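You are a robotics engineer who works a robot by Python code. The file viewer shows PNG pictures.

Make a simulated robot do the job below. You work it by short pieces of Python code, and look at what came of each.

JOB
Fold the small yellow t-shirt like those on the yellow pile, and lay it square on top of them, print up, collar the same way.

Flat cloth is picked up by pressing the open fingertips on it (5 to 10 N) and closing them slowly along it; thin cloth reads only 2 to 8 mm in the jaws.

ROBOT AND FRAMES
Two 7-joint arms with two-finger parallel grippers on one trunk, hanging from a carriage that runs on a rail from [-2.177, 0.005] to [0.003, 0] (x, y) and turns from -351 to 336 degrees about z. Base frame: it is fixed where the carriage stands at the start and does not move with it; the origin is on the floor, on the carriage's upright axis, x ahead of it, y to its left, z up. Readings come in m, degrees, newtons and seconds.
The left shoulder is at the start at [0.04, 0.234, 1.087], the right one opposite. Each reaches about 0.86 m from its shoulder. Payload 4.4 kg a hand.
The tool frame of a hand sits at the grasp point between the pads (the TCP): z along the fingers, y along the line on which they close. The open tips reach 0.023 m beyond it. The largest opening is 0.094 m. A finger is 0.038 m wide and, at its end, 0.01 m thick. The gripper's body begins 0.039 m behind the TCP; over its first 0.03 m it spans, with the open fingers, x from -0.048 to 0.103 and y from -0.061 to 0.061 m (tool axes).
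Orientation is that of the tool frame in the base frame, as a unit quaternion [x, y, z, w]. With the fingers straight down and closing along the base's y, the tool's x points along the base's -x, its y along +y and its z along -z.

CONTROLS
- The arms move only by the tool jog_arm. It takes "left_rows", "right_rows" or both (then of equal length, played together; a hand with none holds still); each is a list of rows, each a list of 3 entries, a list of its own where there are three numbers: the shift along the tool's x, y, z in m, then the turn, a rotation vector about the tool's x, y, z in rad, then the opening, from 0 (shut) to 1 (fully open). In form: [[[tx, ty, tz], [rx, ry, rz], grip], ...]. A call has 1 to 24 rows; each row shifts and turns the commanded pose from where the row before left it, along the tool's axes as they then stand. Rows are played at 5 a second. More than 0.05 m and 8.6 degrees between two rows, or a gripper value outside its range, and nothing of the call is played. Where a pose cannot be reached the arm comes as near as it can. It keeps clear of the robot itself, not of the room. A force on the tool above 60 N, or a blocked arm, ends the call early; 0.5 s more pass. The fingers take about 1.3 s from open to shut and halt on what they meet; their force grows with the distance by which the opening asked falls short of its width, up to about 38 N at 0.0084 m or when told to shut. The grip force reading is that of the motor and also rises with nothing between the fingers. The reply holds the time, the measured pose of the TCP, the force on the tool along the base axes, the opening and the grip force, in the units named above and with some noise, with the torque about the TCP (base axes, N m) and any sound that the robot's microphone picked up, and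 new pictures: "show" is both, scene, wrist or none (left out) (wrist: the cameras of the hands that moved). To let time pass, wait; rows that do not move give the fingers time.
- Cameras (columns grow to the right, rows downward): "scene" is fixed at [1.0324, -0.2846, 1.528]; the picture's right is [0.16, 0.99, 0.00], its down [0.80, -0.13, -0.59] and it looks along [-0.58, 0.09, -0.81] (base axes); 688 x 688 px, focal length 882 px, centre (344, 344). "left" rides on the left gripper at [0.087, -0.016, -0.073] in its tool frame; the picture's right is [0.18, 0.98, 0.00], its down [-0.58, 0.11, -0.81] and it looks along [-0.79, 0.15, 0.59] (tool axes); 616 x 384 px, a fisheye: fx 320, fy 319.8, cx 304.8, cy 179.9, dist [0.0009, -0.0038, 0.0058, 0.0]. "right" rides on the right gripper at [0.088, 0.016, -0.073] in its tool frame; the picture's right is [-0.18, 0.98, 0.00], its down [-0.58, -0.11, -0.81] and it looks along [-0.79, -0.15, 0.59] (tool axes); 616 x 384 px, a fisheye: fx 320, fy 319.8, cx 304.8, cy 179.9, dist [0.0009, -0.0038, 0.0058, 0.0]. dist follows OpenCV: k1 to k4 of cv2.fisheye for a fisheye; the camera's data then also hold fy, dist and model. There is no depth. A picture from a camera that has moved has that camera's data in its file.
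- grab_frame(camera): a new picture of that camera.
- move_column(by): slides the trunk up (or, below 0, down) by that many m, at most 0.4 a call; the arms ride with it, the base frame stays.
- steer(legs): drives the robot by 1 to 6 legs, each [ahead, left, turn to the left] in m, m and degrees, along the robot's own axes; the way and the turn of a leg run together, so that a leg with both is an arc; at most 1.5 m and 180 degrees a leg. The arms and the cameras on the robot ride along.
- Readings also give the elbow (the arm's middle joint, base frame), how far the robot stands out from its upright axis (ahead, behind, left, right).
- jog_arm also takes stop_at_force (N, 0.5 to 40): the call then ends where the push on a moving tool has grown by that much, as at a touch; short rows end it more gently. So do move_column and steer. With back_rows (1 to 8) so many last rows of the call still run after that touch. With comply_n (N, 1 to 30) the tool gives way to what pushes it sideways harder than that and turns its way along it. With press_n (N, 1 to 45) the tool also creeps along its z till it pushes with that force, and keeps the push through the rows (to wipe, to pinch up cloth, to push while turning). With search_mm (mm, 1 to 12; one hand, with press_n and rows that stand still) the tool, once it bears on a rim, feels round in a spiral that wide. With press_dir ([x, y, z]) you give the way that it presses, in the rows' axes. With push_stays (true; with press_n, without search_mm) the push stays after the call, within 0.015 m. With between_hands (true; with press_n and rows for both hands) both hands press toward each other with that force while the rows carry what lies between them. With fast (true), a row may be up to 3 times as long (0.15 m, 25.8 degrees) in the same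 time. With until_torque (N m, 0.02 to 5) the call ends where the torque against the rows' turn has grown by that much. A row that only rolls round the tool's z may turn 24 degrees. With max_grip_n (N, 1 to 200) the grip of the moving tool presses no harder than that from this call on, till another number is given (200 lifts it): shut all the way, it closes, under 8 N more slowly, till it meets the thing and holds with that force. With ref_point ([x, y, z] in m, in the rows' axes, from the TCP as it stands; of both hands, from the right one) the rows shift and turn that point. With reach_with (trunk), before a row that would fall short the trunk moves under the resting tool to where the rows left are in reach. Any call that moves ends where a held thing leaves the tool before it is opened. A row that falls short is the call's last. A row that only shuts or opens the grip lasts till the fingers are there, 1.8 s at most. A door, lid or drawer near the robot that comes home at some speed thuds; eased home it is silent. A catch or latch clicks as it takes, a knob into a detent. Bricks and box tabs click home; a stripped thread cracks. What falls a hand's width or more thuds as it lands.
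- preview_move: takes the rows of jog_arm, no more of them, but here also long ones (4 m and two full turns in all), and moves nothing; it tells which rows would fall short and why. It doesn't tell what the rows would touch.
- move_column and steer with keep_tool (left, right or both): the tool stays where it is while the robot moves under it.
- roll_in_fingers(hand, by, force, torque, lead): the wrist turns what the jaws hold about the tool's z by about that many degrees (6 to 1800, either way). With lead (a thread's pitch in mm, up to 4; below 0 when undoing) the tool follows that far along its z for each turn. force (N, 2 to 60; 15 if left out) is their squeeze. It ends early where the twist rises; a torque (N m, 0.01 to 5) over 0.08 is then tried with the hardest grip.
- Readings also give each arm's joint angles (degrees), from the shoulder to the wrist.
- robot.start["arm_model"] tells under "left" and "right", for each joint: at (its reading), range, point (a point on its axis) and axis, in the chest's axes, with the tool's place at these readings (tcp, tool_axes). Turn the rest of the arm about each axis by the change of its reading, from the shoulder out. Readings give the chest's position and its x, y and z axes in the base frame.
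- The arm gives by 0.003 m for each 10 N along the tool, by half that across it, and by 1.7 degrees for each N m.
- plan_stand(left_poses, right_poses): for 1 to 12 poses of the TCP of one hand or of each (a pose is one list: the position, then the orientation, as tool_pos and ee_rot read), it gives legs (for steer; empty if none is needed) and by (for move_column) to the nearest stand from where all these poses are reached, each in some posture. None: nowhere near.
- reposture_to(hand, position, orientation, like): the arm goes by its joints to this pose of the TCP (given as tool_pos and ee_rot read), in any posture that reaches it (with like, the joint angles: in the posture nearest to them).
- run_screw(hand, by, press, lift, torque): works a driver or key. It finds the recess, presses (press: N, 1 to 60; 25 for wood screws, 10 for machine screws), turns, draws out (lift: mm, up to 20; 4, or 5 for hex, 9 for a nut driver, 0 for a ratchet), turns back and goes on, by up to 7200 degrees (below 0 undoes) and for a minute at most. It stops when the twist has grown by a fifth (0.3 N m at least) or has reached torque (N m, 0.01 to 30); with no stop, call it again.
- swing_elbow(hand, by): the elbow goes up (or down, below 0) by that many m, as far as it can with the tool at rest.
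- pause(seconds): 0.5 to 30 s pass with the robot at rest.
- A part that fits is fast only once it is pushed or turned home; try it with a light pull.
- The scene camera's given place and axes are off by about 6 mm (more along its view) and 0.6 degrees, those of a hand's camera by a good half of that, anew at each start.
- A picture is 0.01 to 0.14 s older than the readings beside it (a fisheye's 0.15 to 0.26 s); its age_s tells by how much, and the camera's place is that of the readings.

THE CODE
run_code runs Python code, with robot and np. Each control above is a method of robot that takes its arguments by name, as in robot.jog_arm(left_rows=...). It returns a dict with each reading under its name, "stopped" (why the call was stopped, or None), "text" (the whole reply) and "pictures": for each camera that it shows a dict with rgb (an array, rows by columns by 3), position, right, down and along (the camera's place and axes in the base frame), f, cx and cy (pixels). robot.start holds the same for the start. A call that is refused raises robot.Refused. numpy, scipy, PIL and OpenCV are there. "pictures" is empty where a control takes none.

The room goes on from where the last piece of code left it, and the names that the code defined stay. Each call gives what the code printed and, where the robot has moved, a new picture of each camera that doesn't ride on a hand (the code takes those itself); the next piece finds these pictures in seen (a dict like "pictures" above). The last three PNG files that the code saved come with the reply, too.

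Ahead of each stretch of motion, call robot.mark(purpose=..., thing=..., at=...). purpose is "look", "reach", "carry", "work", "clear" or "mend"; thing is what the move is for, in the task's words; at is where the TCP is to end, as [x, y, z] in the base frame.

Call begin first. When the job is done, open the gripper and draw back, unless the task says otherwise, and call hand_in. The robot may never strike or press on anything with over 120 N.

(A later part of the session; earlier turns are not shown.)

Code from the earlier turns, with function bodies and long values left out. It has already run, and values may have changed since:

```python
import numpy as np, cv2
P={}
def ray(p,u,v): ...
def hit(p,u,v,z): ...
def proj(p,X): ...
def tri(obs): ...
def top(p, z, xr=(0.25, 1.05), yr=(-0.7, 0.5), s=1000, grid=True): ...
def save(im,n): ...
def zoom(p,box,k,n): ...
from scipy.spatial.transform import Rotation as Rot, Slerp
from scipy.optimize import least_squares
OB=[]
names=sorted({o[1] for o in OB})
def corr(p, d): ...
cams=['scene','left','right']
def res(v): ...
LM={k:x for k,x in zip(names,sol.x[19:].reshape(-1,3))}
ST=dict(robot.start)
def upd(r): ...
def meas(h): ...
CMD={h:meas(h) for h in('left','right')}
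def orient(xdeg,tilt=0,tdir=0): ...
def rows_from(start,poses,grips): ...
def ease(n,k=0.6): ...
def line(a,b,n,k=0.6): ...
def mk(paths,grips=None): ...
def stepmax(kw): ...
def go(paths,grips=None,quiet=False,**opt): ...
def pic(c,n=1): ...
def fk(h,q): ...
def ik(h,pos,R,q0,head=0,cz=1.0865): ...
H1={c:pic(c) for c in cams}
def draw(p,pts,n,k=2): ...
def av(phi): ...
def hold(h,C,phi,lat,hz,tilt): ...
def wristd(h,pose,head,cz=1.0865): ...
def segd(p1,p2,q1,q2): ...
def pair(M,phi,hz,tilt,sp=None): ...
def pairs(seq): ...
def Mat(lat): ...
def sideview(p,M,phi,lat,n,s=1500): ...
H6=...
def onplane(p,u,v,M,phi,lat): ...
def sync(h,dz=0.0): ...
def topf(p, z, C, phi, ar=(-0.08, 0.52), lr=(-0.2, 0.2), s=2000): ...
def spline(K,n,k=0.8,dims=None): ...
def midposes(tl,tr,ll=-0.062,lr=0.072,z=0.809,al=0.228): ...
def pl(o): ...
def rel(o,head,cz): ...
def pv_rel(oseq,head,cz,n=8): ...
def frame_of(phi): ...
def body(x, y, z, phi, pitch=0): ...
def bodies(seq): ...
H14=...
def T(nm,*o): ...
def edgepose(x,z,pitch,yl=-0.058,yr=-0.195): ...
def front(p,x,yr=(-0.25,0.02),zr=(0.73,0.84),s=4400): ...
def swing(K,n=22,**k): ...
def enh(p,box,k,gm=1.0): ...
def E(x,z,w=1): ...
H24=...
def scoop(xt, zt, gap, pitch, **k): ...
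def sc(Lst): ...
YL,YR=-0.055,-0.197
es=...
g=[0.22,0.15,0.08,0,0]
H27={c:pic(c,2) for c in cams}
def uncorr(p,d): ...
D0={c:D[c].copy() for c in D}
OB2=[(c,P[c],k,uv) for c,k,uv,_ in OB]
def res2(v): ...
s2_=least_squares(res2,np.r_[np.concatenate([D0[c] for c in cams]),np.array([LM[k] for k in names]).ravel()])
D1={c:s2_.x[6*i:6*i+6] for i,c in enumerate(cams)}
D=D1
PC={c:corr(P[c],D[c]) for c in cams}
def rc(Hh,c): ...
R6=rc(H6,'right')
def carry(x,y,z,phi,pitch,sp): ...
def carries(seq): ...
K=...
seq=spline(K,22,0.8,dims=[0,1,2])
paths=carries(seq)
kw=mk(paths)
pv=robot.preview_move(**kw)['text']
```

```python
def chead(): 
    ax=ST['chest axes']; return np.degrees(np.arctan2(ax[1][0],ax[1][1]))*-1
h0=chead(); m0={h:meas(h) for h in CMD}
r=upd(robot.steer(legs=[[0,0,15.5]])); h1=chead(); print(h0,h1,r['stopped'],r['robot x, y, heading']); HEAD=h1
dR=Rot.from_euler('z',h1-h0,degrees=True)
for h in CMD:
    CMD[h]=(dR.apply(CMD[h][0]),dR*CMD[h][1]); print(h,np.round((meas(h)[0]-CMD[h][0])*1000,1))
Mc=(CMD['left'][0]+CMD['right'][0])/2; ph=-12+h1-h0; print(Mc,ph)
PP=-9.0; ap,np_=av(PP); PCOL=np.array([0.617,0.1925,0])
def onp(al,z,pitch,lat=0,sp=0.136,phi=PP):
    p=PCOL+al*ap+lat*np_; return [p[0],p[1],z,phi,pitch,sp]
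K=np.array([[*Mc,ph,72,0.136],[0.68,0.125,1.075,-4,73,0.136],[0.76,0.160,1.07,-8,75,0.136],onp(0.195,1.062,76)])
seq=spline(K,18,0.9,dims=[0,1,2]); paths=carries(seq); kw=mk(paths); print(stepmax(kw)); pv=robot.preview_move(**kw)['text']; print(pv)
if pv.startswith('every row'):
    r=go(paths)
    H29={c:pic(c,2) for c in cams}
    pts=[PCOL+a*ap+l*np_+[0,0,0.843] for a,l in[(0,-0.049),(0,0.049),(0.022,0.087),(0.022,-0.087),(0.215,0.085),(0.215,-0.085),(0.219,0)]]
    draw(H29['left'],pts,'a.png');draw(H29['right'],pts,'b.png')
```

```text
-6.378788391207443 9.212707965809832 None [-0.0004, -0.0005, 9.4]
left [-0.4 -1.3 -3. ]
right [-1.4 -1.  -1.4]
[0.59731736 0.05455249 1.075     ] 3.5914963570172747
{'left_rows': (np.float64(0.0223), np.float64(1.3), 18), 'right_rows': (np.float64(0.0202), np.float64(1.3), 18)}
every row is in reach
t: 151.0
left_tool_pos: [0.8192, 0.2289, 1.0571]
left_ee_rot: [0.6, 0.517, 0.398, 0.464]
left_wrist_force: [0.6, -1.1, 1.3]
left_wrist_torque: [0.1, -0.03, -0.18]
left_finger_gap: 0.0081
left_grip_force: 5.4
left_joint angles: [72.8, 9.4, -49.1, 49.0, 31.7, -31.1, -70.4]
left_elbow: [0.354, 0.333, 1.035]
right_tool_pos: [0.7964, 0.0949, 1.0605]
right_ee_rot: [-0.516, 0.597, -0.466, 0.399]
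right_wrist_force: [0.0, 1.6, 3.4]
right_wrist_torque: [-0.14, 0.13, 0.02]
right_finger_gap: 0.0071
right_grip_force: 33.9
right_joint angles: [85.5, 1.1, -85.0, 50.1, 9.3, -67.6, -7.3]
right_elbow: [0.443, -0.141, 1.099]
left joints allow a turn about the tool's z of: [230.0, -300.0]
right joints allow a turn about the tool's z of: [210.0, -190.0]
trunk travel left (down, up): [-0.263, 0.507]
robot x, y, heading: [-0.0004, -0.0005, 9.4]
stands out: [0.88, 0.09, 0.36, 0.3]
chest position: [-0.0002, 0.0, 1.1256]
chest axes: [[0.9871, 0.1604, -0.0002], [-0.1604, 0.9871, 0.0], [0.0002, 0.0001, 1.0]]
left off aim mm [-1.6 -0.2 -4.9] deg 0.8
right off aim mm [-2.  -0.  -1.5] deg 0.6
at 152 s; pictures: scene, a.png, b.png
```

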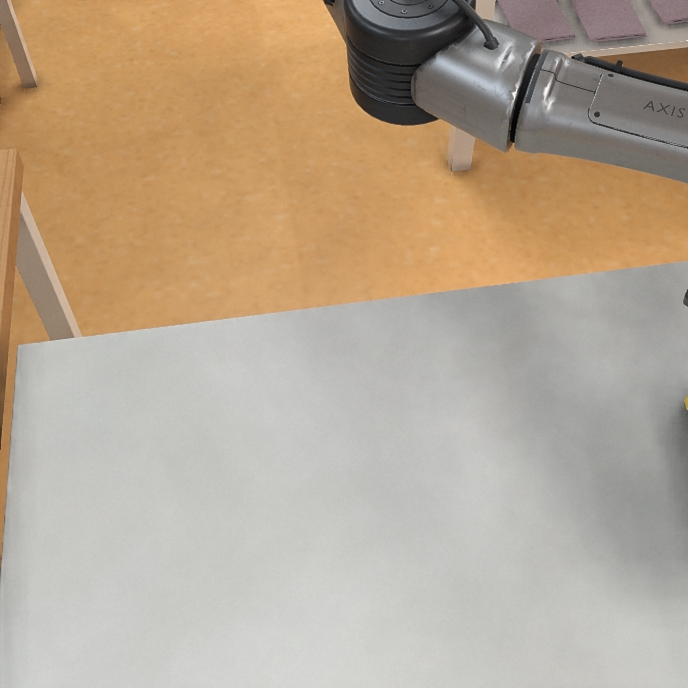

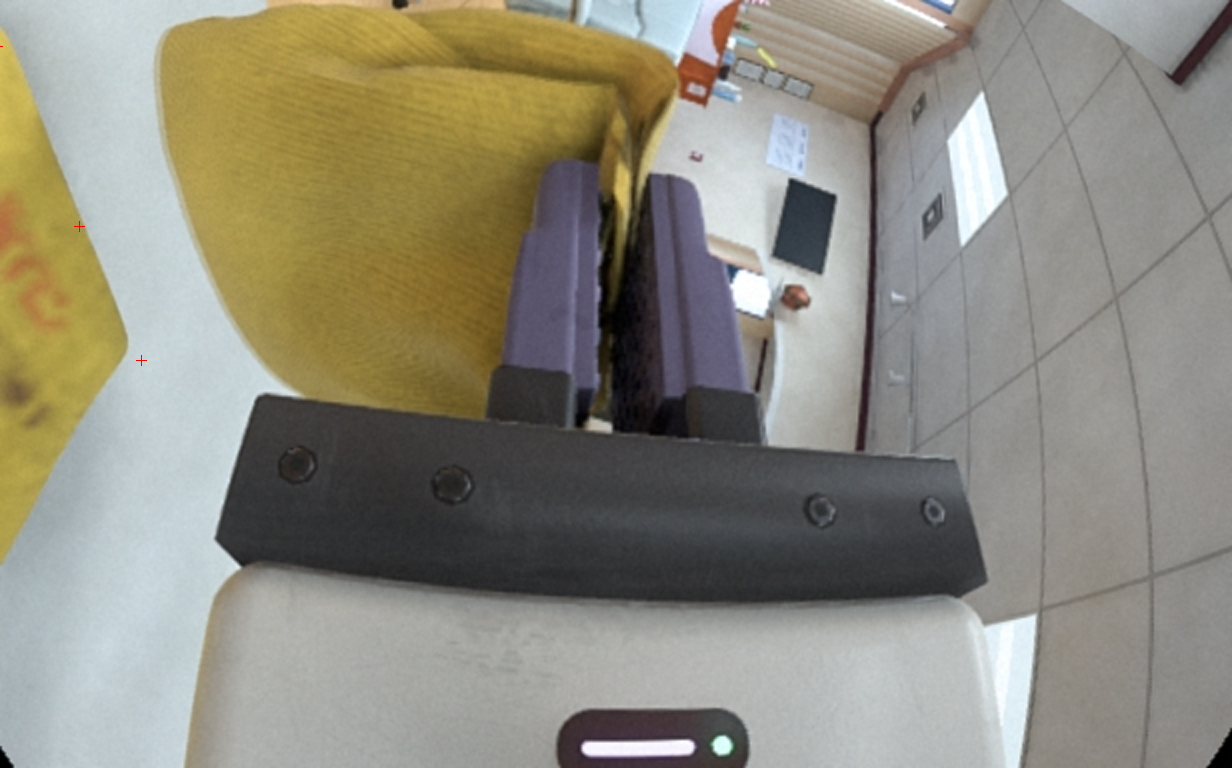

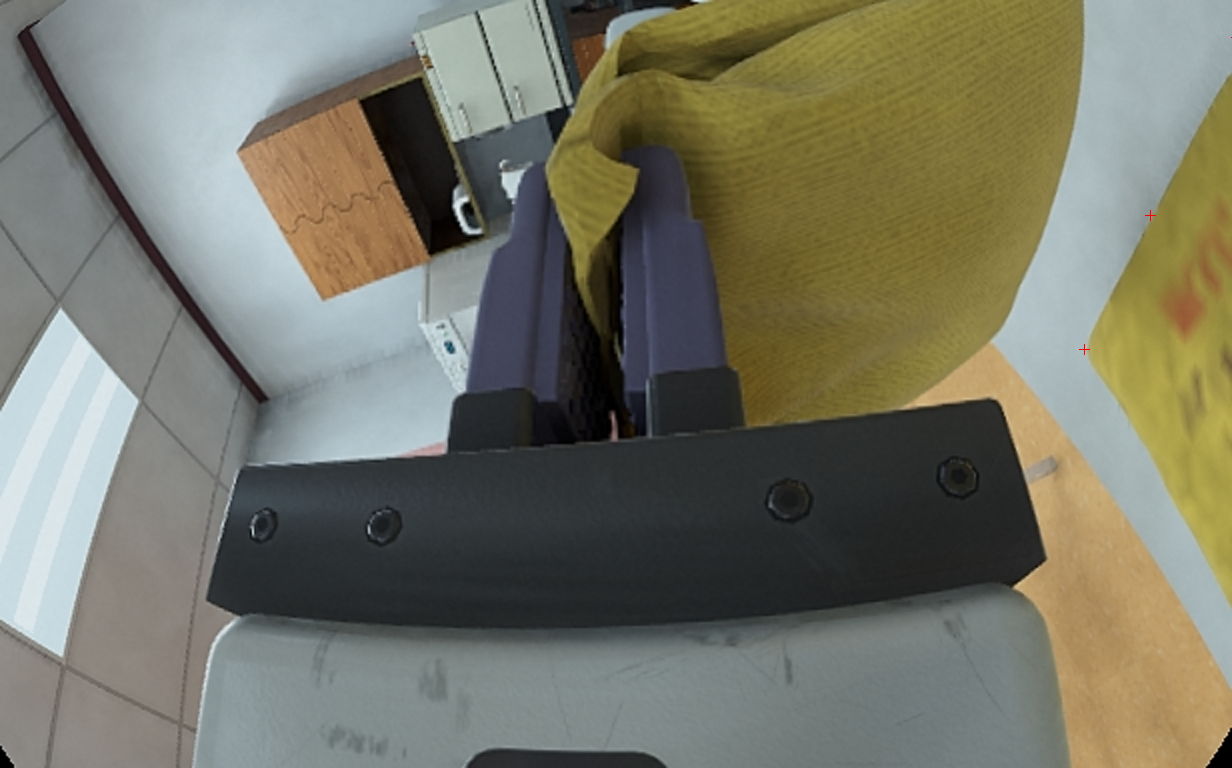

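```python
def pf(X): d=X-PCOL; return np.round([d@ap,d@np_,X[2]],4)
X=T('fold left end',(H29['left'],82,19),(H29['right'],499,165)); print(pf(X))
X=T('pile far left',(H29['left'],1,14),(H29['right'],545,176)); print(pf(X))
for c,uvs in(('left',[(1,16),(20,62),(42,115),(63,168),(63,180),(30,228),(1,280)]),('right',[(615,38),(590,82),(565,134),(545,175),(570,222),(600,275)])):
    print(c,[pf(hit(H29[c],*uv,0.842))[:2].tolist() for uv in uvs])
for c,uvs in(('left',[(79,40),(90,100),(120,165)]),('right',[(541,30),(525,110),(507,152)])):
    for al in(0.22,0.23):
        out=[]
        for uv in uvs:
            p=H29[c]; d=ray(p,*uv); o=p['position']; t=(al-(o-PCOL)@ap)/(d@ap); out.append(pf(o+t*d)[1:].tolist())
        print(c,al,out)
```

```text
fold left end [0.8664 0.2278 0.8946] [[-8.6, 3.4], [-5.7, -2.5]]
[ 0.2408 -0.0739  0.8946]
pile far left [0.8447 0.2459 0.8396] [[-4.9, 2.7], [-3.0, -2.1]]
[ 0.2166 -0.0884  0.8396]
left [[0.2191, -0.0875], [0.2214, -0.048], [0.221, 0.0047], [0.2151, 0.0673], [0.2084, 0.0778], [0.1513, 0.0778], [0.096, 0.0795]]
right [[0.2122, 0.0709], [0.2168, 0.0282], [0.2159, -0.0286], [0.212, -0.0831], [0.1605, -0.0909], [0.1018, -0.0911]]
left 0.22 [[-0.0768, 0.9232], [-0.0322, 0.9174], [0.0295, 0.9248]]
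left 0.23 [[-0.0691, 0.9102], [-0.0203, 0.9039], [0.0472, 0.9119]]
right 0.22 [[0.0782, 0.9215], [0.0155, 0.911], [-0.0281, 0.9116]]
right 0.23 [[0.0709, 0.9077], [0.0022, 0.8963], [-0.0456, 0.8968]]
at 152 s; pictures: none, as the robot has not moved
```

```python
lt=-0.003
K=np.array([onp(0.195,1.062,76),onp(0.180,1.038,76,lt/2),onp(0.166,1.023,76,lt),onp(0.128,1.007,76,lt),onp(0.080,0.967,76,lt),onp(0.040,0.915,76,lt),onp(0.024,0.884,76,lt),onp(0.019,0.873,76,lt)])
seq=spline(K,24,0.7,dims=[0,1,2]); paths=carries(seq); kw=mk(paths); print(stepmax(kw)); pv=robot.preview_move(**kw)['text']; print(pv)
for h in CMD:
    q=ST[h+'_joint angles']
    for p in paths[h]: q,e,pts_=ik(h,*p,q,HEAD,1.126)
    print(h,np.round(q),round(e,4),np.round(pts_[3],3),np.round(pts_[5],3))
```

```text
{'left_rows': (np.float64(0.0157), np.float64(0.0), 24), 'right_rows': (np.float64(0.0157), np.float64(0.0), 24)}
every row is in reach
left [ 36.  26. -41.  91.   6. -33. -54.] 0.0 [0.199 0.419 0.862] [0.492 0.284 0.912]
right [ 68.   4. -95.  78.  -5. -92.  12.] 0.0 [ 0.42  -0.165  0.984] [0.47  0.15  0.912]
at 152 s; pictures: scene
```

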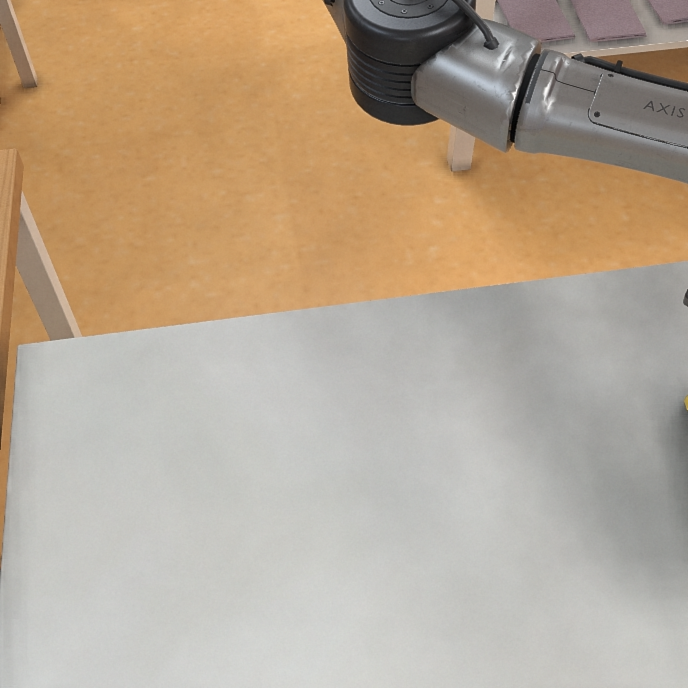

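```python
robot.mark(purpose='carry',thing='folded small yellow t-shirt, square onto the yellow pile',at=[float(v) for v in paths['left'][-1][0]])
r=go(paths)
H30={c:pic(c,3) for c in cams}
pts=[PCOL+a*ap+l*np_+[0,0,0.843] for a,l in[(0,-0.049),(0,0.049),(0.022,0.087),(0.022,-0.087),(0.215,0.08),(0.215,-0.088),(0.219,0)]]
draw(H30['left'],pts,'a.png');draw(H30['right'],pts,'b.png')
```

```text
t: 157.4
left_tool_pos: [0.6449, 0.2581, 0.8698]
left_ee_rot: [0.598, 0.515, 0.4, 0.466]
left_wrist_force: [0.3, 0.4, 1.0]
left_wrist_torque: [0.03, 0.02, -0.37]
left_finger_gap: 0.008
left_grip_force: 4.7
left_joint angles: [36.0, 26.3, -41.3, 91.2, 5.1, -33.6, -52.3]
left_elbow: [0.197, 0.419, 0.861]
right_tool_pos: [0.622, 0.1245, 0.872]
right_ee_rot: [-0.514, 0.598, -0.464, 0.402]
right_wrist_force: [0.4, 1.7, 4.5]
right_wrist_torque: [-0.19, 0.2, -0.05]
right_finger_gap: 0.0071
right_grip_force: 34.6
right_joint angles: [68.9, 4.5, -96.7, 79.2, -4.4, -92.5, 12.9]
right_elbow: [0.422, -0.167, 0.987]
left joints allow a turn about the tool's z of: [230.0, -140.0]
right joints allow a turn about the tool's z of: [200.0, -220.0]
trunk travel left (down, up): [-0.263, 0.507]
robot x, y, heading: [-0.0004, -0.0005, 9.4]
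stands out: [0.71, 0.09, 0.46, 0.3]
chest position: [-0.0002, 0.0, 1.1259]
chest axes: [[0.9871, 0.1604, -0.0002], [-0.1604, 0.9871, 0.0], [0.0002, 0.0001, 1.0]]
left off aim mm [-2.6 -1.5 -3.2] deg 0.47
right off aim mm [-3.  -0.9 -1. ] deg 0.61
at 158 s; pictures: scene, a.png, b.png
```

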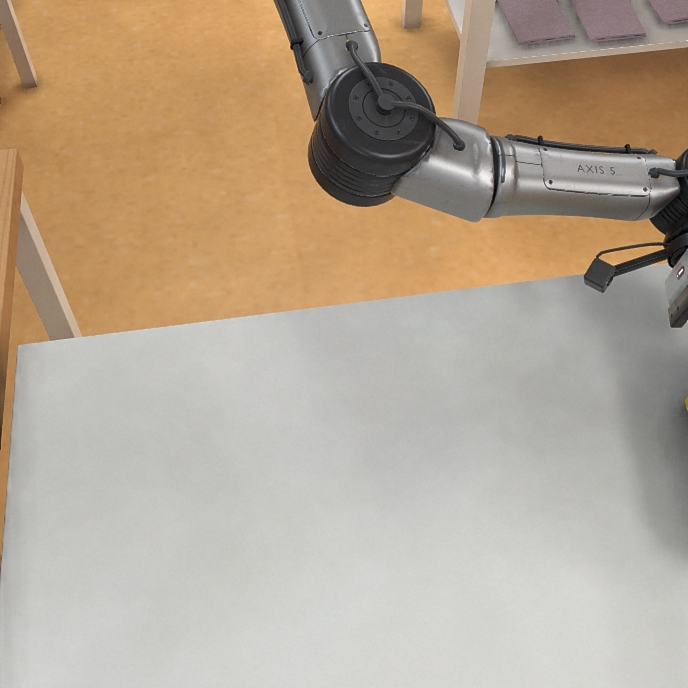

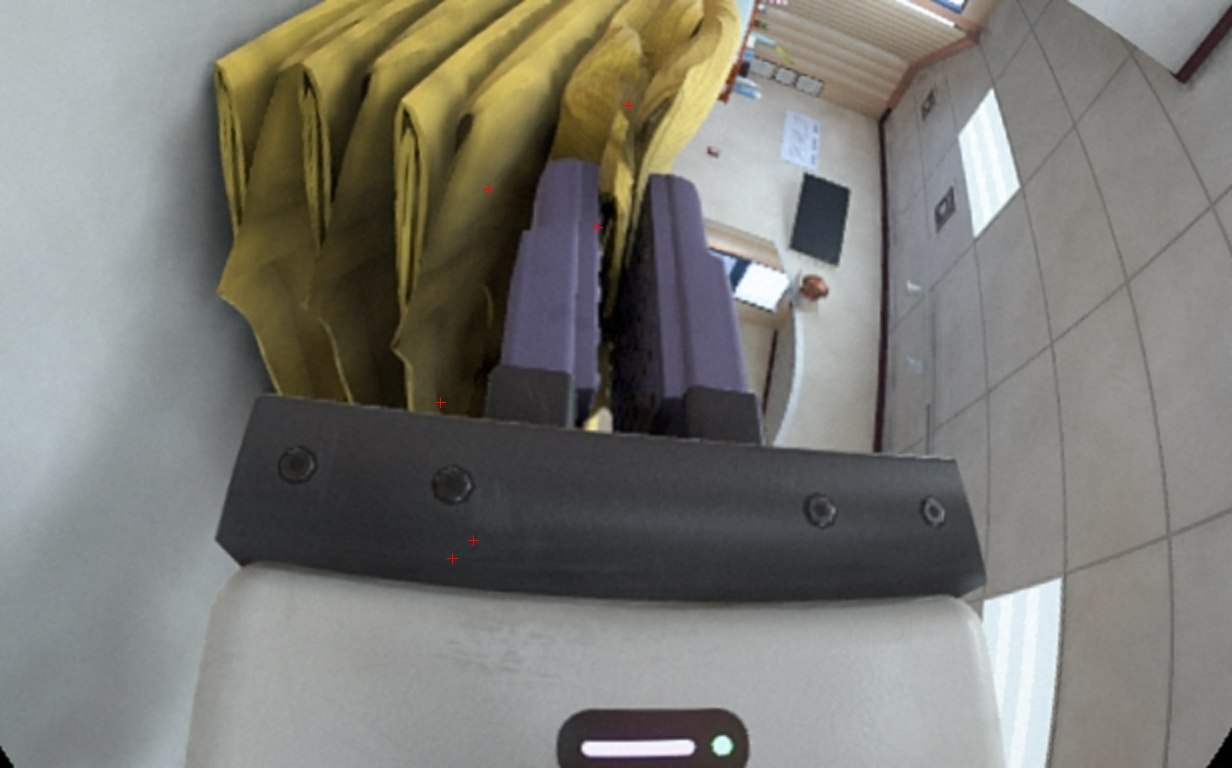

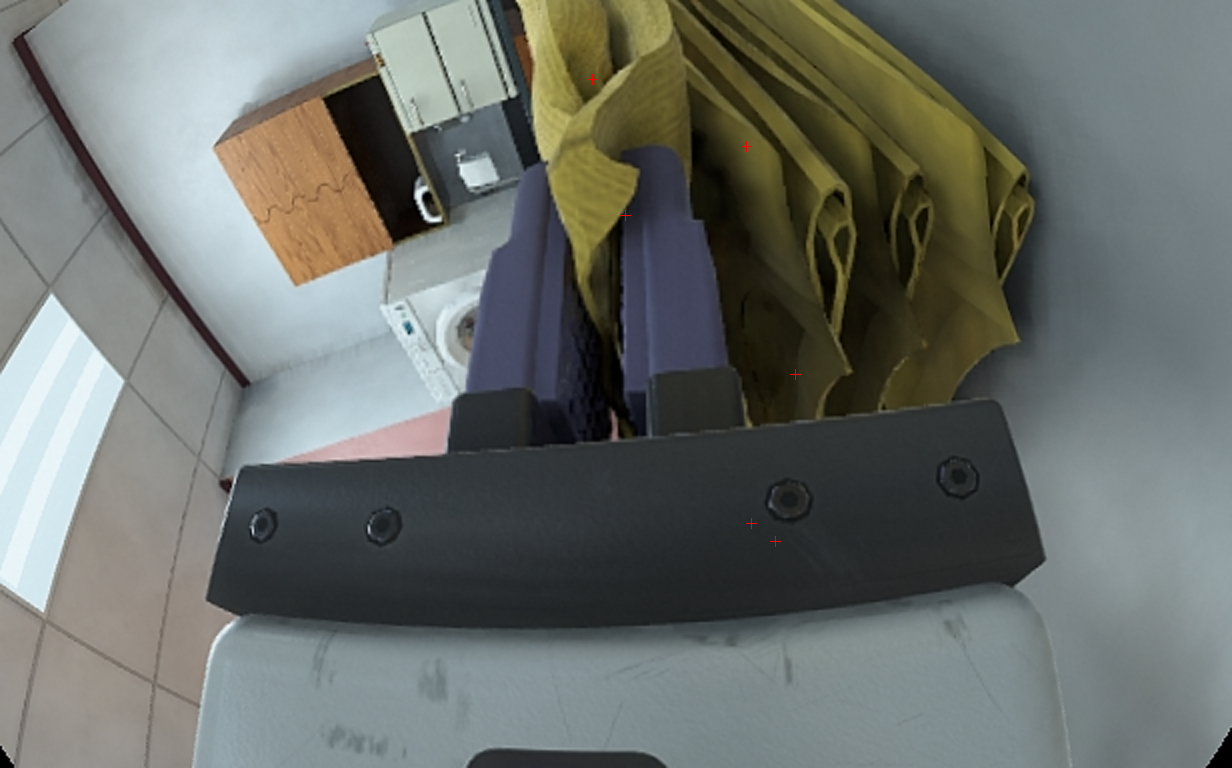

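```python
XL=T('tipL',(H30['left'],196.3,172.3),(PC['left'],462.5,88.5),(R6,554.4,268.6)); XR=T('tipR',(H30['right'],424.8,186),(PC['left'],401.5,61),(R6,551.3,238.3)); print(pf(XL),pf(XR),pf((meas('left')[0]+meas('right')[0])/2))
seq=[onp(0.0185,0.869,74,lt),onp(0.018,0.866,72,lt),onp(0.018,0.869,71,lt),onp(0.017,0.871,70,lt),onp(0.010,0.871,69,lt),onp(-0.002,0.871,68,lt),onp(-0.017,0.871,68,lt),onp(-0.033,0.873,68,lt),onp(-0.048,0.877,68,lt),onp(-0.058,0.882,68,lt)]
g=[0,0,0.17,0.25]+[0.25]*6
paths=carries(seq); kw=mk(paths,{'left':g,'right':g}); print(stepmax(kw)); pv=robot.preview_move(**kw)['text']; print(pv)
ok=abs(pf((XL+XR)/2)[0])<0.006 and abs(pf((XL+XR)/2)[1])<0.006
if pv.startswith('every row') and ok:
    robot.mark(purpose='clear',thing='folded small yellow t-shirt on the pile: let go',at=[float(v) for v in paths['left'][-1][0]])
    r=go(paths,{'left':g,'right':g})
    H31={c:pic(c,3) for c in cams}
    draw(H31['left'],[],'a.png');draw(H31['right'],[],'b.png')
```

```text
tipL [0.6292 0.2493 0.8322] [[1.2, 1.1], [1.3, 0.4], [-0.2, -1.0]]
tipR [0.6122 0.1506 0.8316] [[-5.4, -2.2], [2.0, -1.0], [-0.1, -1.2]]
[ 0.0032 -0.058   0.8322] [0.0019 0.0421 0.8316] [ 0.0164 -0.0014  0.8709]
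{'left_rows': (np.float64(0.0161), np.float64(2.0), 10), 'right_rows': (np.float64(0.0161), np.float64(2.0), 10)}
every row is in reach
at 158 s; pictures: scene
```

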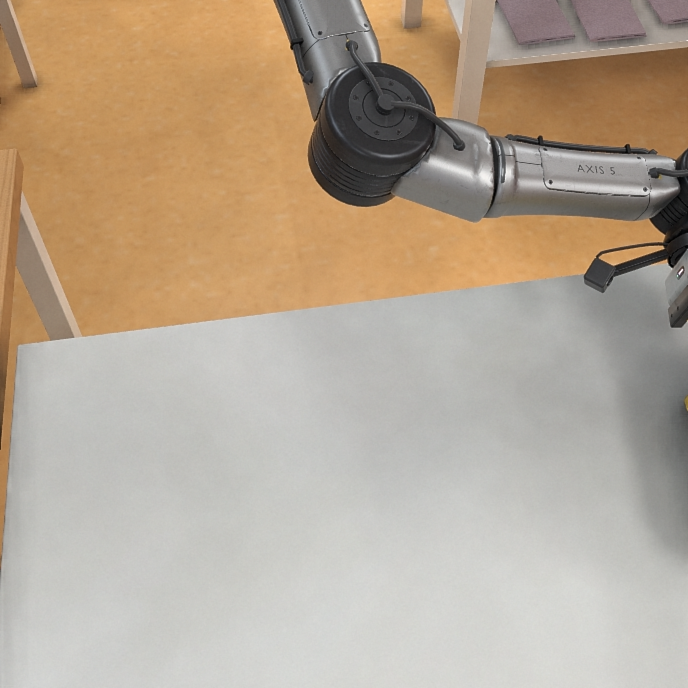

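```python
lt=-0.0065
seq=[onp(0.019,0.869,74,-0.005),onp(0.0185,0.865,72,lt),onp(0.0185,0.868,71,lt),onp(0.0175,0.870,70,lt),onp(0.010,0.870,69,lt),onp(-0.002,0.869,68,lt),onp(-0.017,0.869,68,lt),onp(-0.033,0.871,68,lt),onp(-0.048,0.876,68,lt),onp(-0.058,0.882,68,lt)]
paths=carries(seq); kw=mk(paths,{'left':g,'right':g}); pv=robot.preview_move(**kw)['text']; print(pv)
if pv.startswith('every row'):
    robot.mark(purpose='clear',thing='folded small yellow t-shirt on the pile: let go',at=[float(v) for v in paths['left'][-1][0]])
    r=go(paths,{'left':g,'right':g})
    H31={c:pic(c,3) for c in cams}
    draw(H31['left'],[],'a.png');draw(H31['right'],[],'b.png')
```

```text
every row is in reach
t: 160.0
left_tool_pos: [0.5698, 0.2733, 0.8795]
left_ee_rot: [0.63, 0.542, 0.363, 0.421]
left_wrist_force: [0.3, -0.1, 2.0]
left_wrist_torque: [-0.04, 0.16, -0.3]
left_finger_gap: 0.0239
left_grip_force: 0.0
left_joint angles: [32.4, 36.5, -42.4, 108.3, 11.9, -47.4, -50.6]
left_elbow: [0.154, 0.471, 0.874]
right_tool_pos: [0.5468, 0.1389, 0.8809]
right_ee_rot: [-0.54, 0.629, -0.423, 0.366]
right_wrist_force: [1.2, 2.8, 4.5]
right_wrist_torque: [-0.17, 0.31, -0.24]
right_finger_gap: 0.0232
right_grip_force: 0.0
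right_joint angles: [67.3, 3.8, -93.9, 91.4, 1.1, -103.8, 11.0]
right_elbow: [0.417, -0.163, 0.979]
left joints allow a turn about the tool's z of: [220.0, -150.0]
right joints allow a turn about the tool's z of: [200.0, -230.0]
trunk travel left (down, up): [-0.263, 0.507]
robot x, y, heading: [-0.0004, -0.0005, 9.4]
stands out: [0.64, 0.09, 0.52, 0.3]
chest position: [-0.0, 0.0, 1.1266]
chest axes: [[0.9871, 0.1603, 0.0], [-0.1603, 0.9871, -0.0001], [0.0, 0.0001, 1.0]]
left off aim mm [-2.2 -1.8 -2.5] deg 0.64
right off aim mm [-2.7 -2.  -1.1] deg 0.48
at 160 s; pictures: scene, a.png, b.png
```

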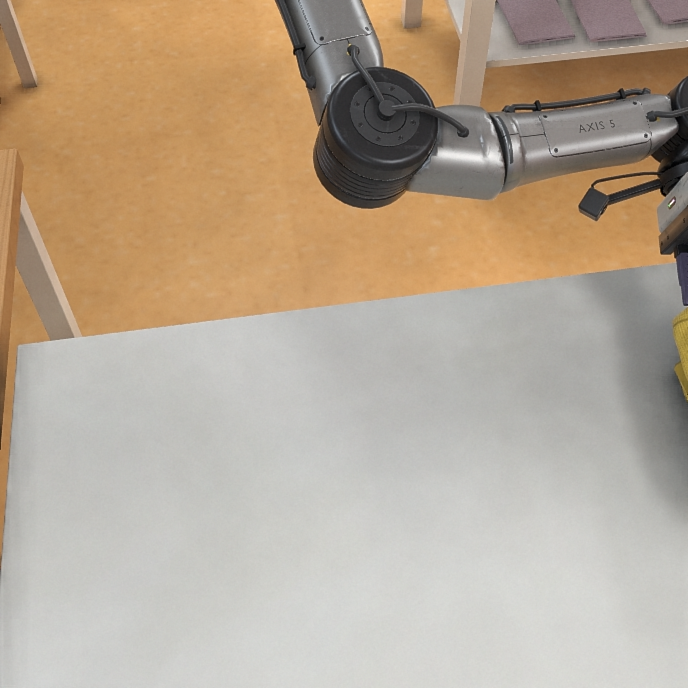

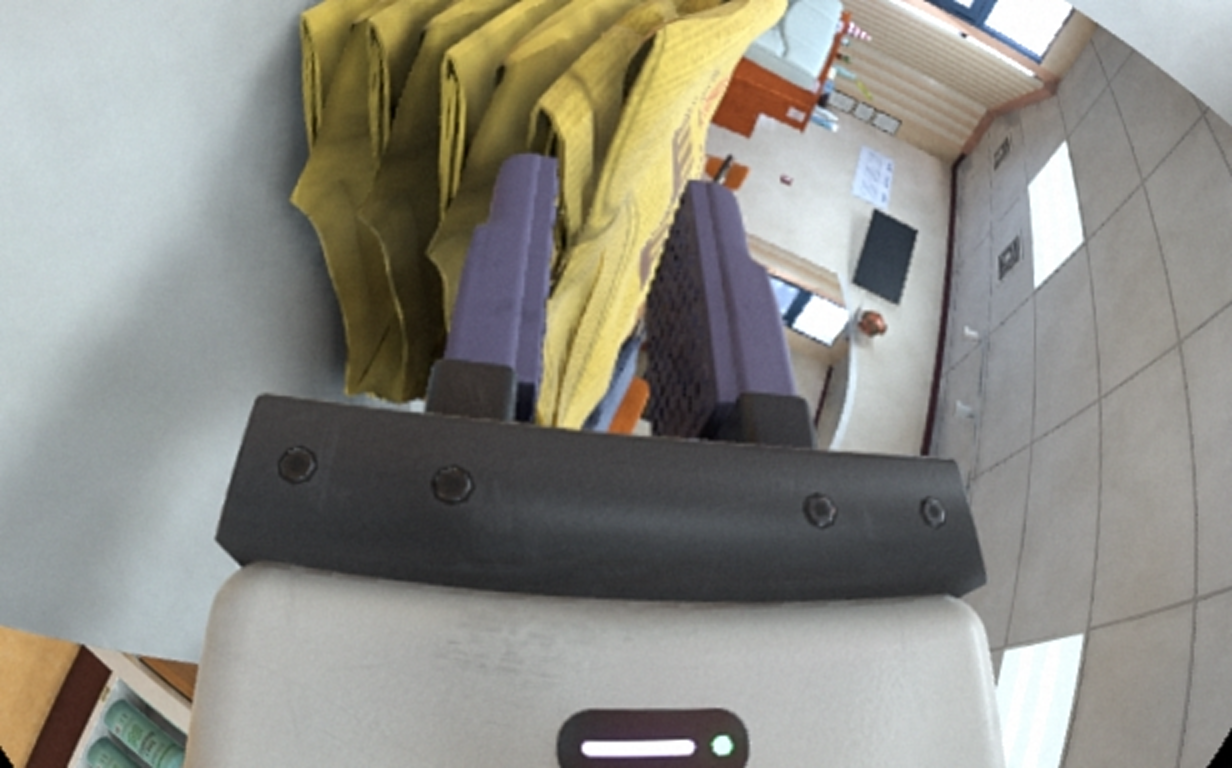

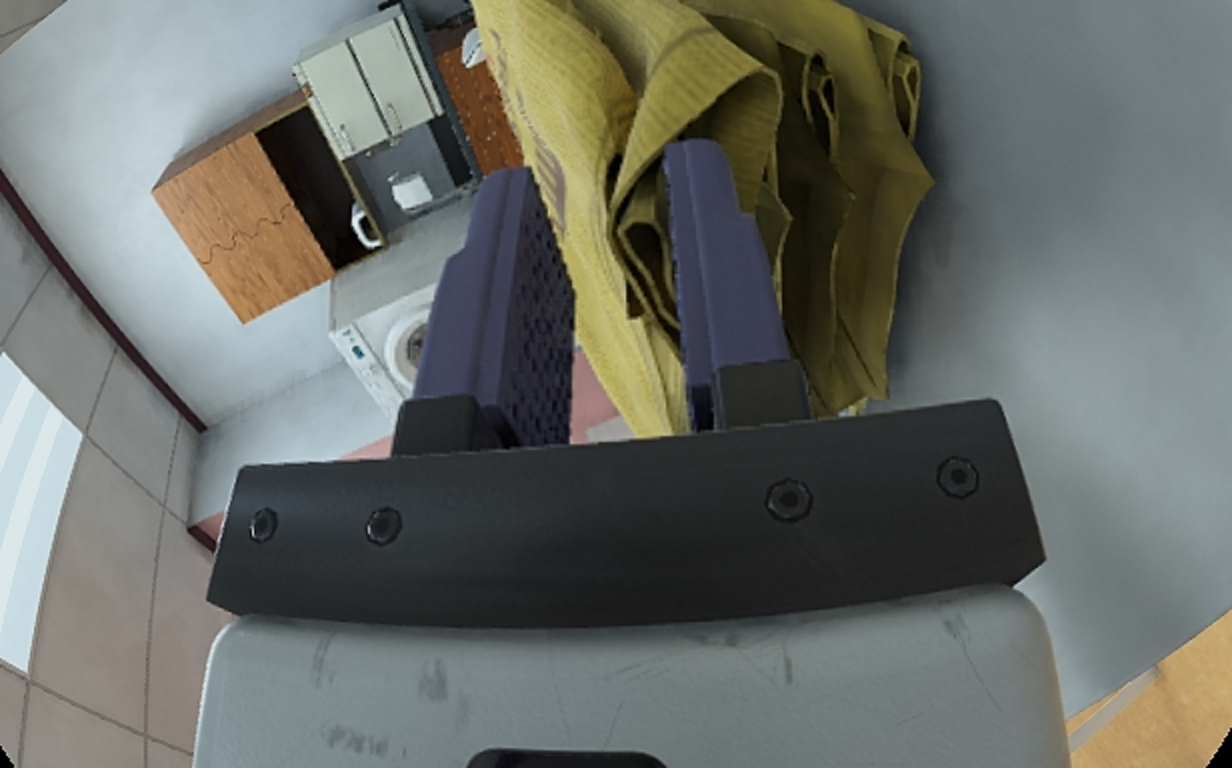

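```python
def campose(h,pose):
    p=pic(h); m=meas(h); Tm=pose[1]*m[1].inv(); q=dict(p)
    q['position']=pose[0]+Tm.apply(p['position']-m[0])
    for k in('right','down','along'): q[k]=Tm.apply(p[k])
    return q
box=[PCOL+a*ap+(l-0.005)*np_+[0,0,z] for z in(0.79,0.865) for a,l in[(0,-0.09),(0,0.09),(0.22,0.09),(0.22,-0.09)]]
def ptp(al,lat,z): return PCOL+al*ap+lat*np_+[0,0,z]
END={'left':(ptp(0.03,-0.10,1.06),orient(PP+90+15,20,PP)),'right':(ptp(0.0,0.10,1.06),orient(PP-90-20,25,PP))}
for h in END:
    q=campose(h,END[h]); print(h,np.round(q['position'],3),np.round(proj(q,np.array(box))).tolist())
paths={}
for h in END:
    ps=line(CMD[h],END[h],16,0.8); ts=ease(16,0.8); z0,z1=CMD[h][0][2],END[h][0][2]
    paths[h]=[(np.r_[CMD[h][0][:2]+(END[h][0][:2]-CMD[h][0][:2])*t**1.6,z0+(z1-z0)*(1-(1-t)**1.4)],R) for (p,R),t in zip(ps,np.minimum(ts,1))]
g=[0.25]*3+np.linspace(0.25,1,10)[1:].tolist()+[1]*4
kw=mk(paths,{'left':g,'right':g}); print(stepmax(kw)); pv=robot.preview_move(**kw)['text']; print(pv)
```

```text
left [0.612 0.378 1.12 ] [[187.0, -65.0], [154.0, 72.0], [302.0, 86.0], [365.0, -13.0], [190.0, -41.0], [155.0, 114.0], [319.0, 123.0], [394.0, 19.0]]
right [0.519 0.031 1.11 ] [[464.0, 65.0], [418.0, -71.0], [254.0, -13.0], [321.0, 79.0], [459.0, 109.0], [408.0, -43.0], [225.0, 20.0], [304.0, 115.0]]
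{'left_rows': (np.float64(0.0195), np.float64(4.5), 16), 'right_rows': (np.float64(0.019), np.float64(4.3), 16)}
every row is in reach
at 160 s; pictures: scene
```

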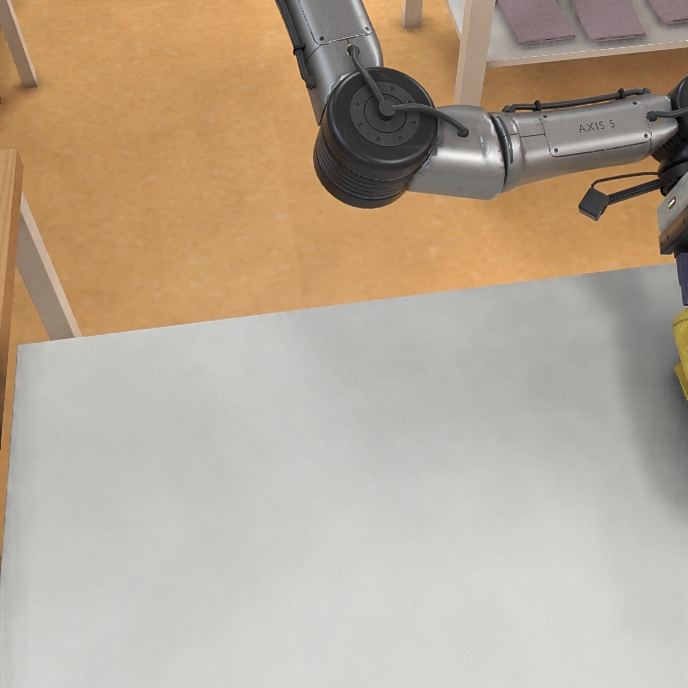

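```python
base={h:(pic(h),meas(h)) for h in END}
def campose(h,pose):
    p,m=base[h]; Tm=pose[1]*m[1].inv(); q=dict(p); q['position']=pose[0]+Tm.apply(p['position']-m[0])
    for k in('right','down','along'): q[k]=Tm.apply(p[k])
    return q
END={}
for h,sg in(('left',-1),('right',1)):
    best=[]
    for al in(-0.08,-0.04,0,0.04):
      for lat in(0.08,0.12,0.16,0.2):
        for z in(1.02,1.06):
          for yaw in(0,15,30,45,60):
            for pt in(0,10,20):
                pose=(ptp(al,sg*lat,z),orient(PP-sg*(90+yaw),pt,PP)); uv=proj(campose(h,pose),np.array(box))
                cost=np.sum(np.maximum(0,12-uv[:,1]))+np.sum(np.maximum(0,uv[:,1]-190))+0.3*np.sum(np.maximum(0,195-uv[:,0])+np.maximum(0,uv[:,0]-415))+0.15*yaw+60*lat
                best.append((cost,al,lat,z,yaw,pt,pose,uv))
    b=min(best,key=lambda t:t[0]); print(h,b[:6],np.round(b[7]).tolist()); END[h]=b[6]
paths={}
for h in END:
    ps=line(CMD[h],END[h],18,0.8); ts=ease(18,0.8); z0,z1=CMD[h][0][2],END[h][0][2]
    paths[h]=[(np.r_[CMD[h][0][:2]+(END[h][0][:2]-CMD[h][0][:2])*t**1.3,z0+(z1-z0)*(1-(1-t)**1.4)],R) for (p,R),t in zip(ps,np.minimum(ts,1))]
g=[0.25]*4+np.linspace(0.25,1,10)[1:].tolist()+[1]*5
kw=mk(paths,{'left':g,'right':g}); print(stepmax(kw)); pv=robot.preview_move(**kw)['text']; print(pv)
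if pv.startswith('every row'):
    robot.mark(purpose='clear',thing='draw back from the yellow pile',at=[float(v) for v in END['left'][0]])
    r=go(paths,{'left':g,'right':g})
    H32={c:pic(c,5) for c in cams}
    draw(H32['left'],[],'a.png');draw(H32['right'],[],'b.png')
```

```text
left (np.float64(9.6), 0, 0.16, 1.06, 0, 20) [[211.0, 12.0], [211.0, 126.0], [344.0, 110.0], [379.0, 15.0], [220.0, 45.0], [220.0, 165.0], [363.0, 143.0], [409.0, 44.0]]
right (np.float64(9.6), 0, 0.16, 1.06, 0, 20) [[399.0, 127.0], [400.0, 15.0], [232.0, 16.0], [266.0, 111.0], [390.0, 166.0], [391.0, 48.0], [201.0, 46.0], [247.0, 144.0]]
{'left_rows': (np.float64(0.018), np.float64(3.9), 18), 'right_rows': (np.float64(0.0184), np.float64(3.9), 18)}
every row is in reach
t: 164.4
left_tool_pos: [0.6403, 0.3488, 1.0574]
left_ee_rot: [0.749, 0.641, 0.11, 0.13]
left_wrist_force: [1.1, -2.0, 0.1]
left_wrist_torque: [0.01, 0.16, -0.06]
left_finger_gap: 0.0939
left_grip_force: 0.1
left_joint angles: [76.0, 28.4, -47.3, 72.4, 59.7, -99.8, -77.1]
left_elbow: [0.308, 0.447, 1.065]
right_tool_pos: [0.5904, 0.0333, 1.0592]
right_ee_rot: [-0.643, 0.746, -0.132, 0.115]
right_wrist_force: [0.0, 1.5, 1.1]
right_wrist_torque: [-0.33, 0.0, -0.02]
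right_finger_gap: 0.0937
right_grip_force: 0.1
right_joint angles: [90.4, 20.1, -76.8, 91.0, 70.0, -102.0, -5.8]
right_elbow: [0.451, -0.265, 1.136]
left joints allow a turn about the tool's z of: [100.0, -260.0]
right joints allow a turn about the tool's z of: [180.0, -170.0]
trunk travel left (down, up): [-0.263, 0.507]
robot x, y, heading: [-0.0003, -0.0005, 9.4]
stands out: [0.75, 0.09, 0.48, 0.41]
chest position: [0.0001, 0.0, 1.1263]
chest axes: [[0.9871, 0.1604, 0.0], [-0.1604, 0.9871, 0.0], [0.0, 0.0, 1.0]]
left off aim mm [-1.7 -1.7 -2.6] deg 0.42
right off aim mm [-1.6 -1.2 -0.8] deg 0.57
at 164 s; pictures: scene, a.png, b.png
```

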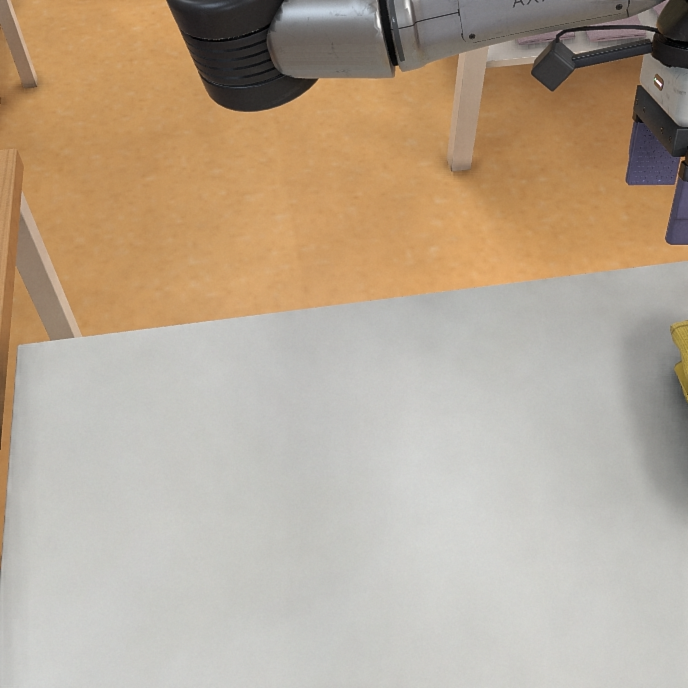

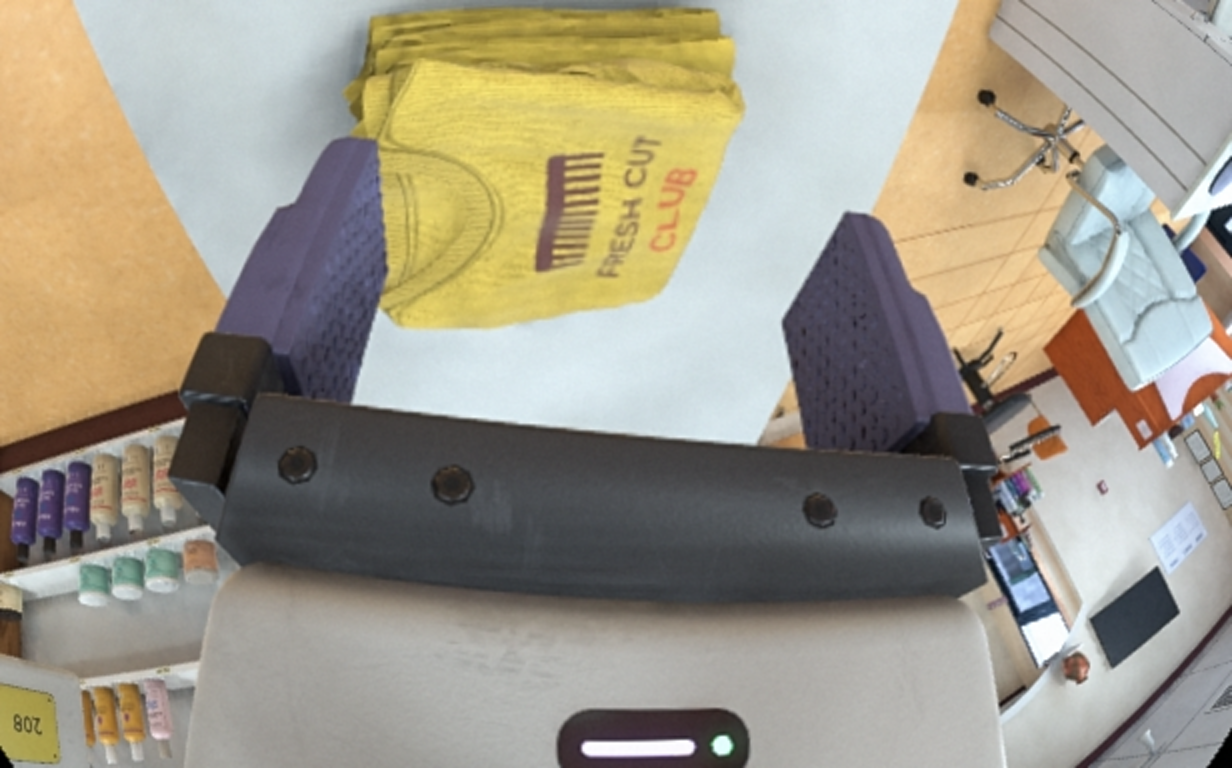

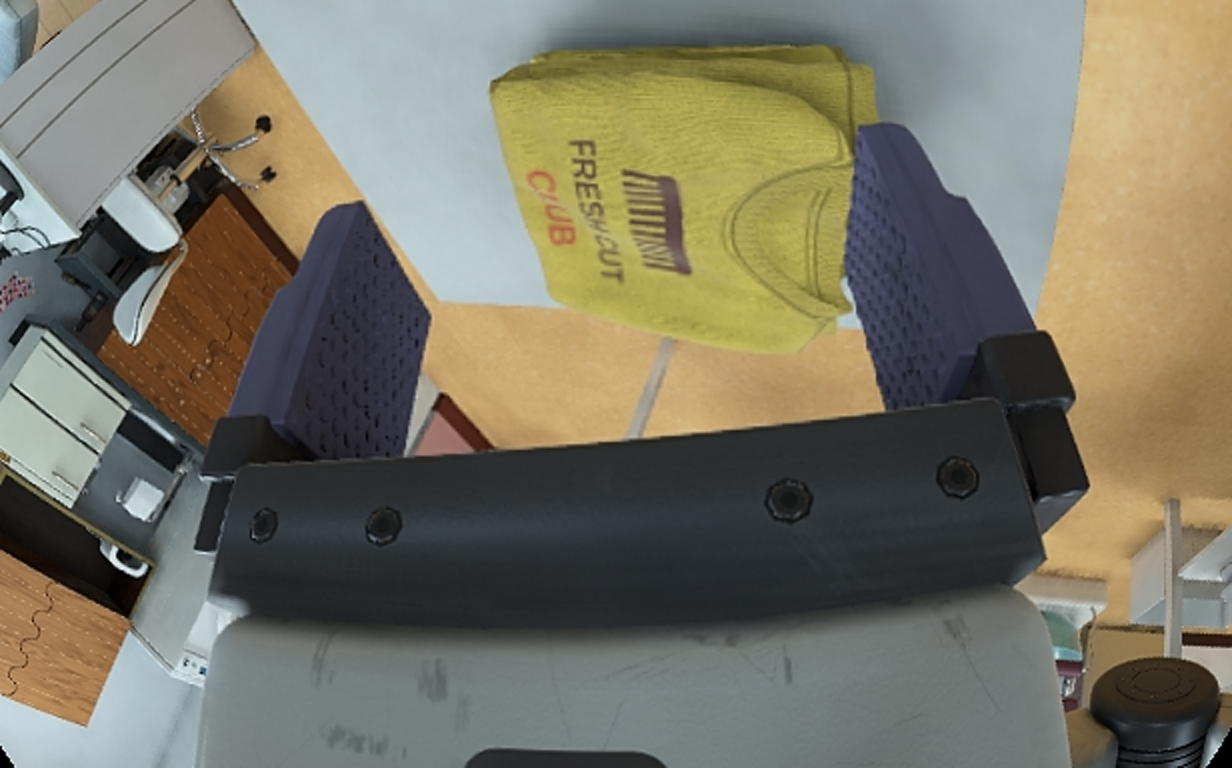

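```python
H33={c:pic(c,6) for c in cams}; L,Rr=H33['left'],H33['right']
for nm,a,b in[('comb top left',(549,156),(691,272)),('comb top right',(536,270),(675,176)),('comb teeth left',(603,152),(643,272)),('comb teeth right',(584,263),(623,170)),('collar bottom',(503,210),(723,222)),('F',(600,274),(594,141)),('T',(641,138),(622,282)),('C',(660,252),(540,171)),('B',(686,169),(564,246)),('fold left',(742,108),(552,298)),('fold right',(662,293),(491,88)),('shoulder left',(415,61),(799,351))]:
    X,e=tri([(L,a[0]/2-0.25,a[1]/2-0.25),(Rr,b[0]/2-0.25,b[1]/2-0.25)]); print(nm,pf(X),[q.tolist() for q in e])
def ptop(p,z,s=2600):
    im=topf(p,z,PCOL,PP,ar=(-0.05,0.28),lr=(-0.15,0.15),s=s)
    c=np.array([(0.002,-0.094),(0.002,0.082),(0.219,0.082),(0.219,-0.094)]); q=np.round((c-[-0.05,-0.15])*s).astype(np.int32)
    cv2.polylines(im,[q],True,(255,0,0),1); return im
save(np.hstack([ptop(L,0.862),ptop(Rr,0.862)]),'a.png')
save(np.vstack([enh(L,(160,0,390,175),4),]),'b.png'); save(enh(Rr,(230,10,460,185),4),'c.png')
```

```text
comb top left [ 0.0564 -0.0482  0.8629] [[0.3, 0.0], [0.2, -0.0]]
comb top right [0.0565 0.0339 0.8689] [[-0.0, -0.0], [-0.0, 0.0]]
comb teeth left [ 0.0867 -0.0506  0.8661] [[1.3, 0.3], [1.1, -0.2]]
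comb teeth right [0.0873 0.0337 0.8679] [[-0.6, -0.1], [-0.7, 0.2]]
collar bottom [ 0.0355 -0.0073  0.8568] [[-0.2, -0.0], [-0.2, 0.0]]
F [0.1025 0.0502 0.8645] [[-0.5, -0.1], [-0.6, 0.2]]
T [ 0.1039 -0.0615  0.8687] [[-0.1, -0.0], [-0.1, 0.0]]
C [0.1391 0.03   0.8695] [[-0.4, -0.1], [-0.4, 0.1]]
B [ 0.1408 -0.0359  0.8662] [[0.3, 0.1], [0.3, -0.1]]
fold left [ 0.1591 -0.0842  0.8732] [[1.0, 0.4], [0.7, -0.3]]
fold right [0.1589 0.0833 0.8615] [[-0.2, -0.1], [-0.3, 0.1]]
shoulder left [-0.0152 -0.1103  0.8638] [[-0.6, 0.0], [-0.4, -0.0]]
at 164 s; pictures: a.png, b.png, c.png
```

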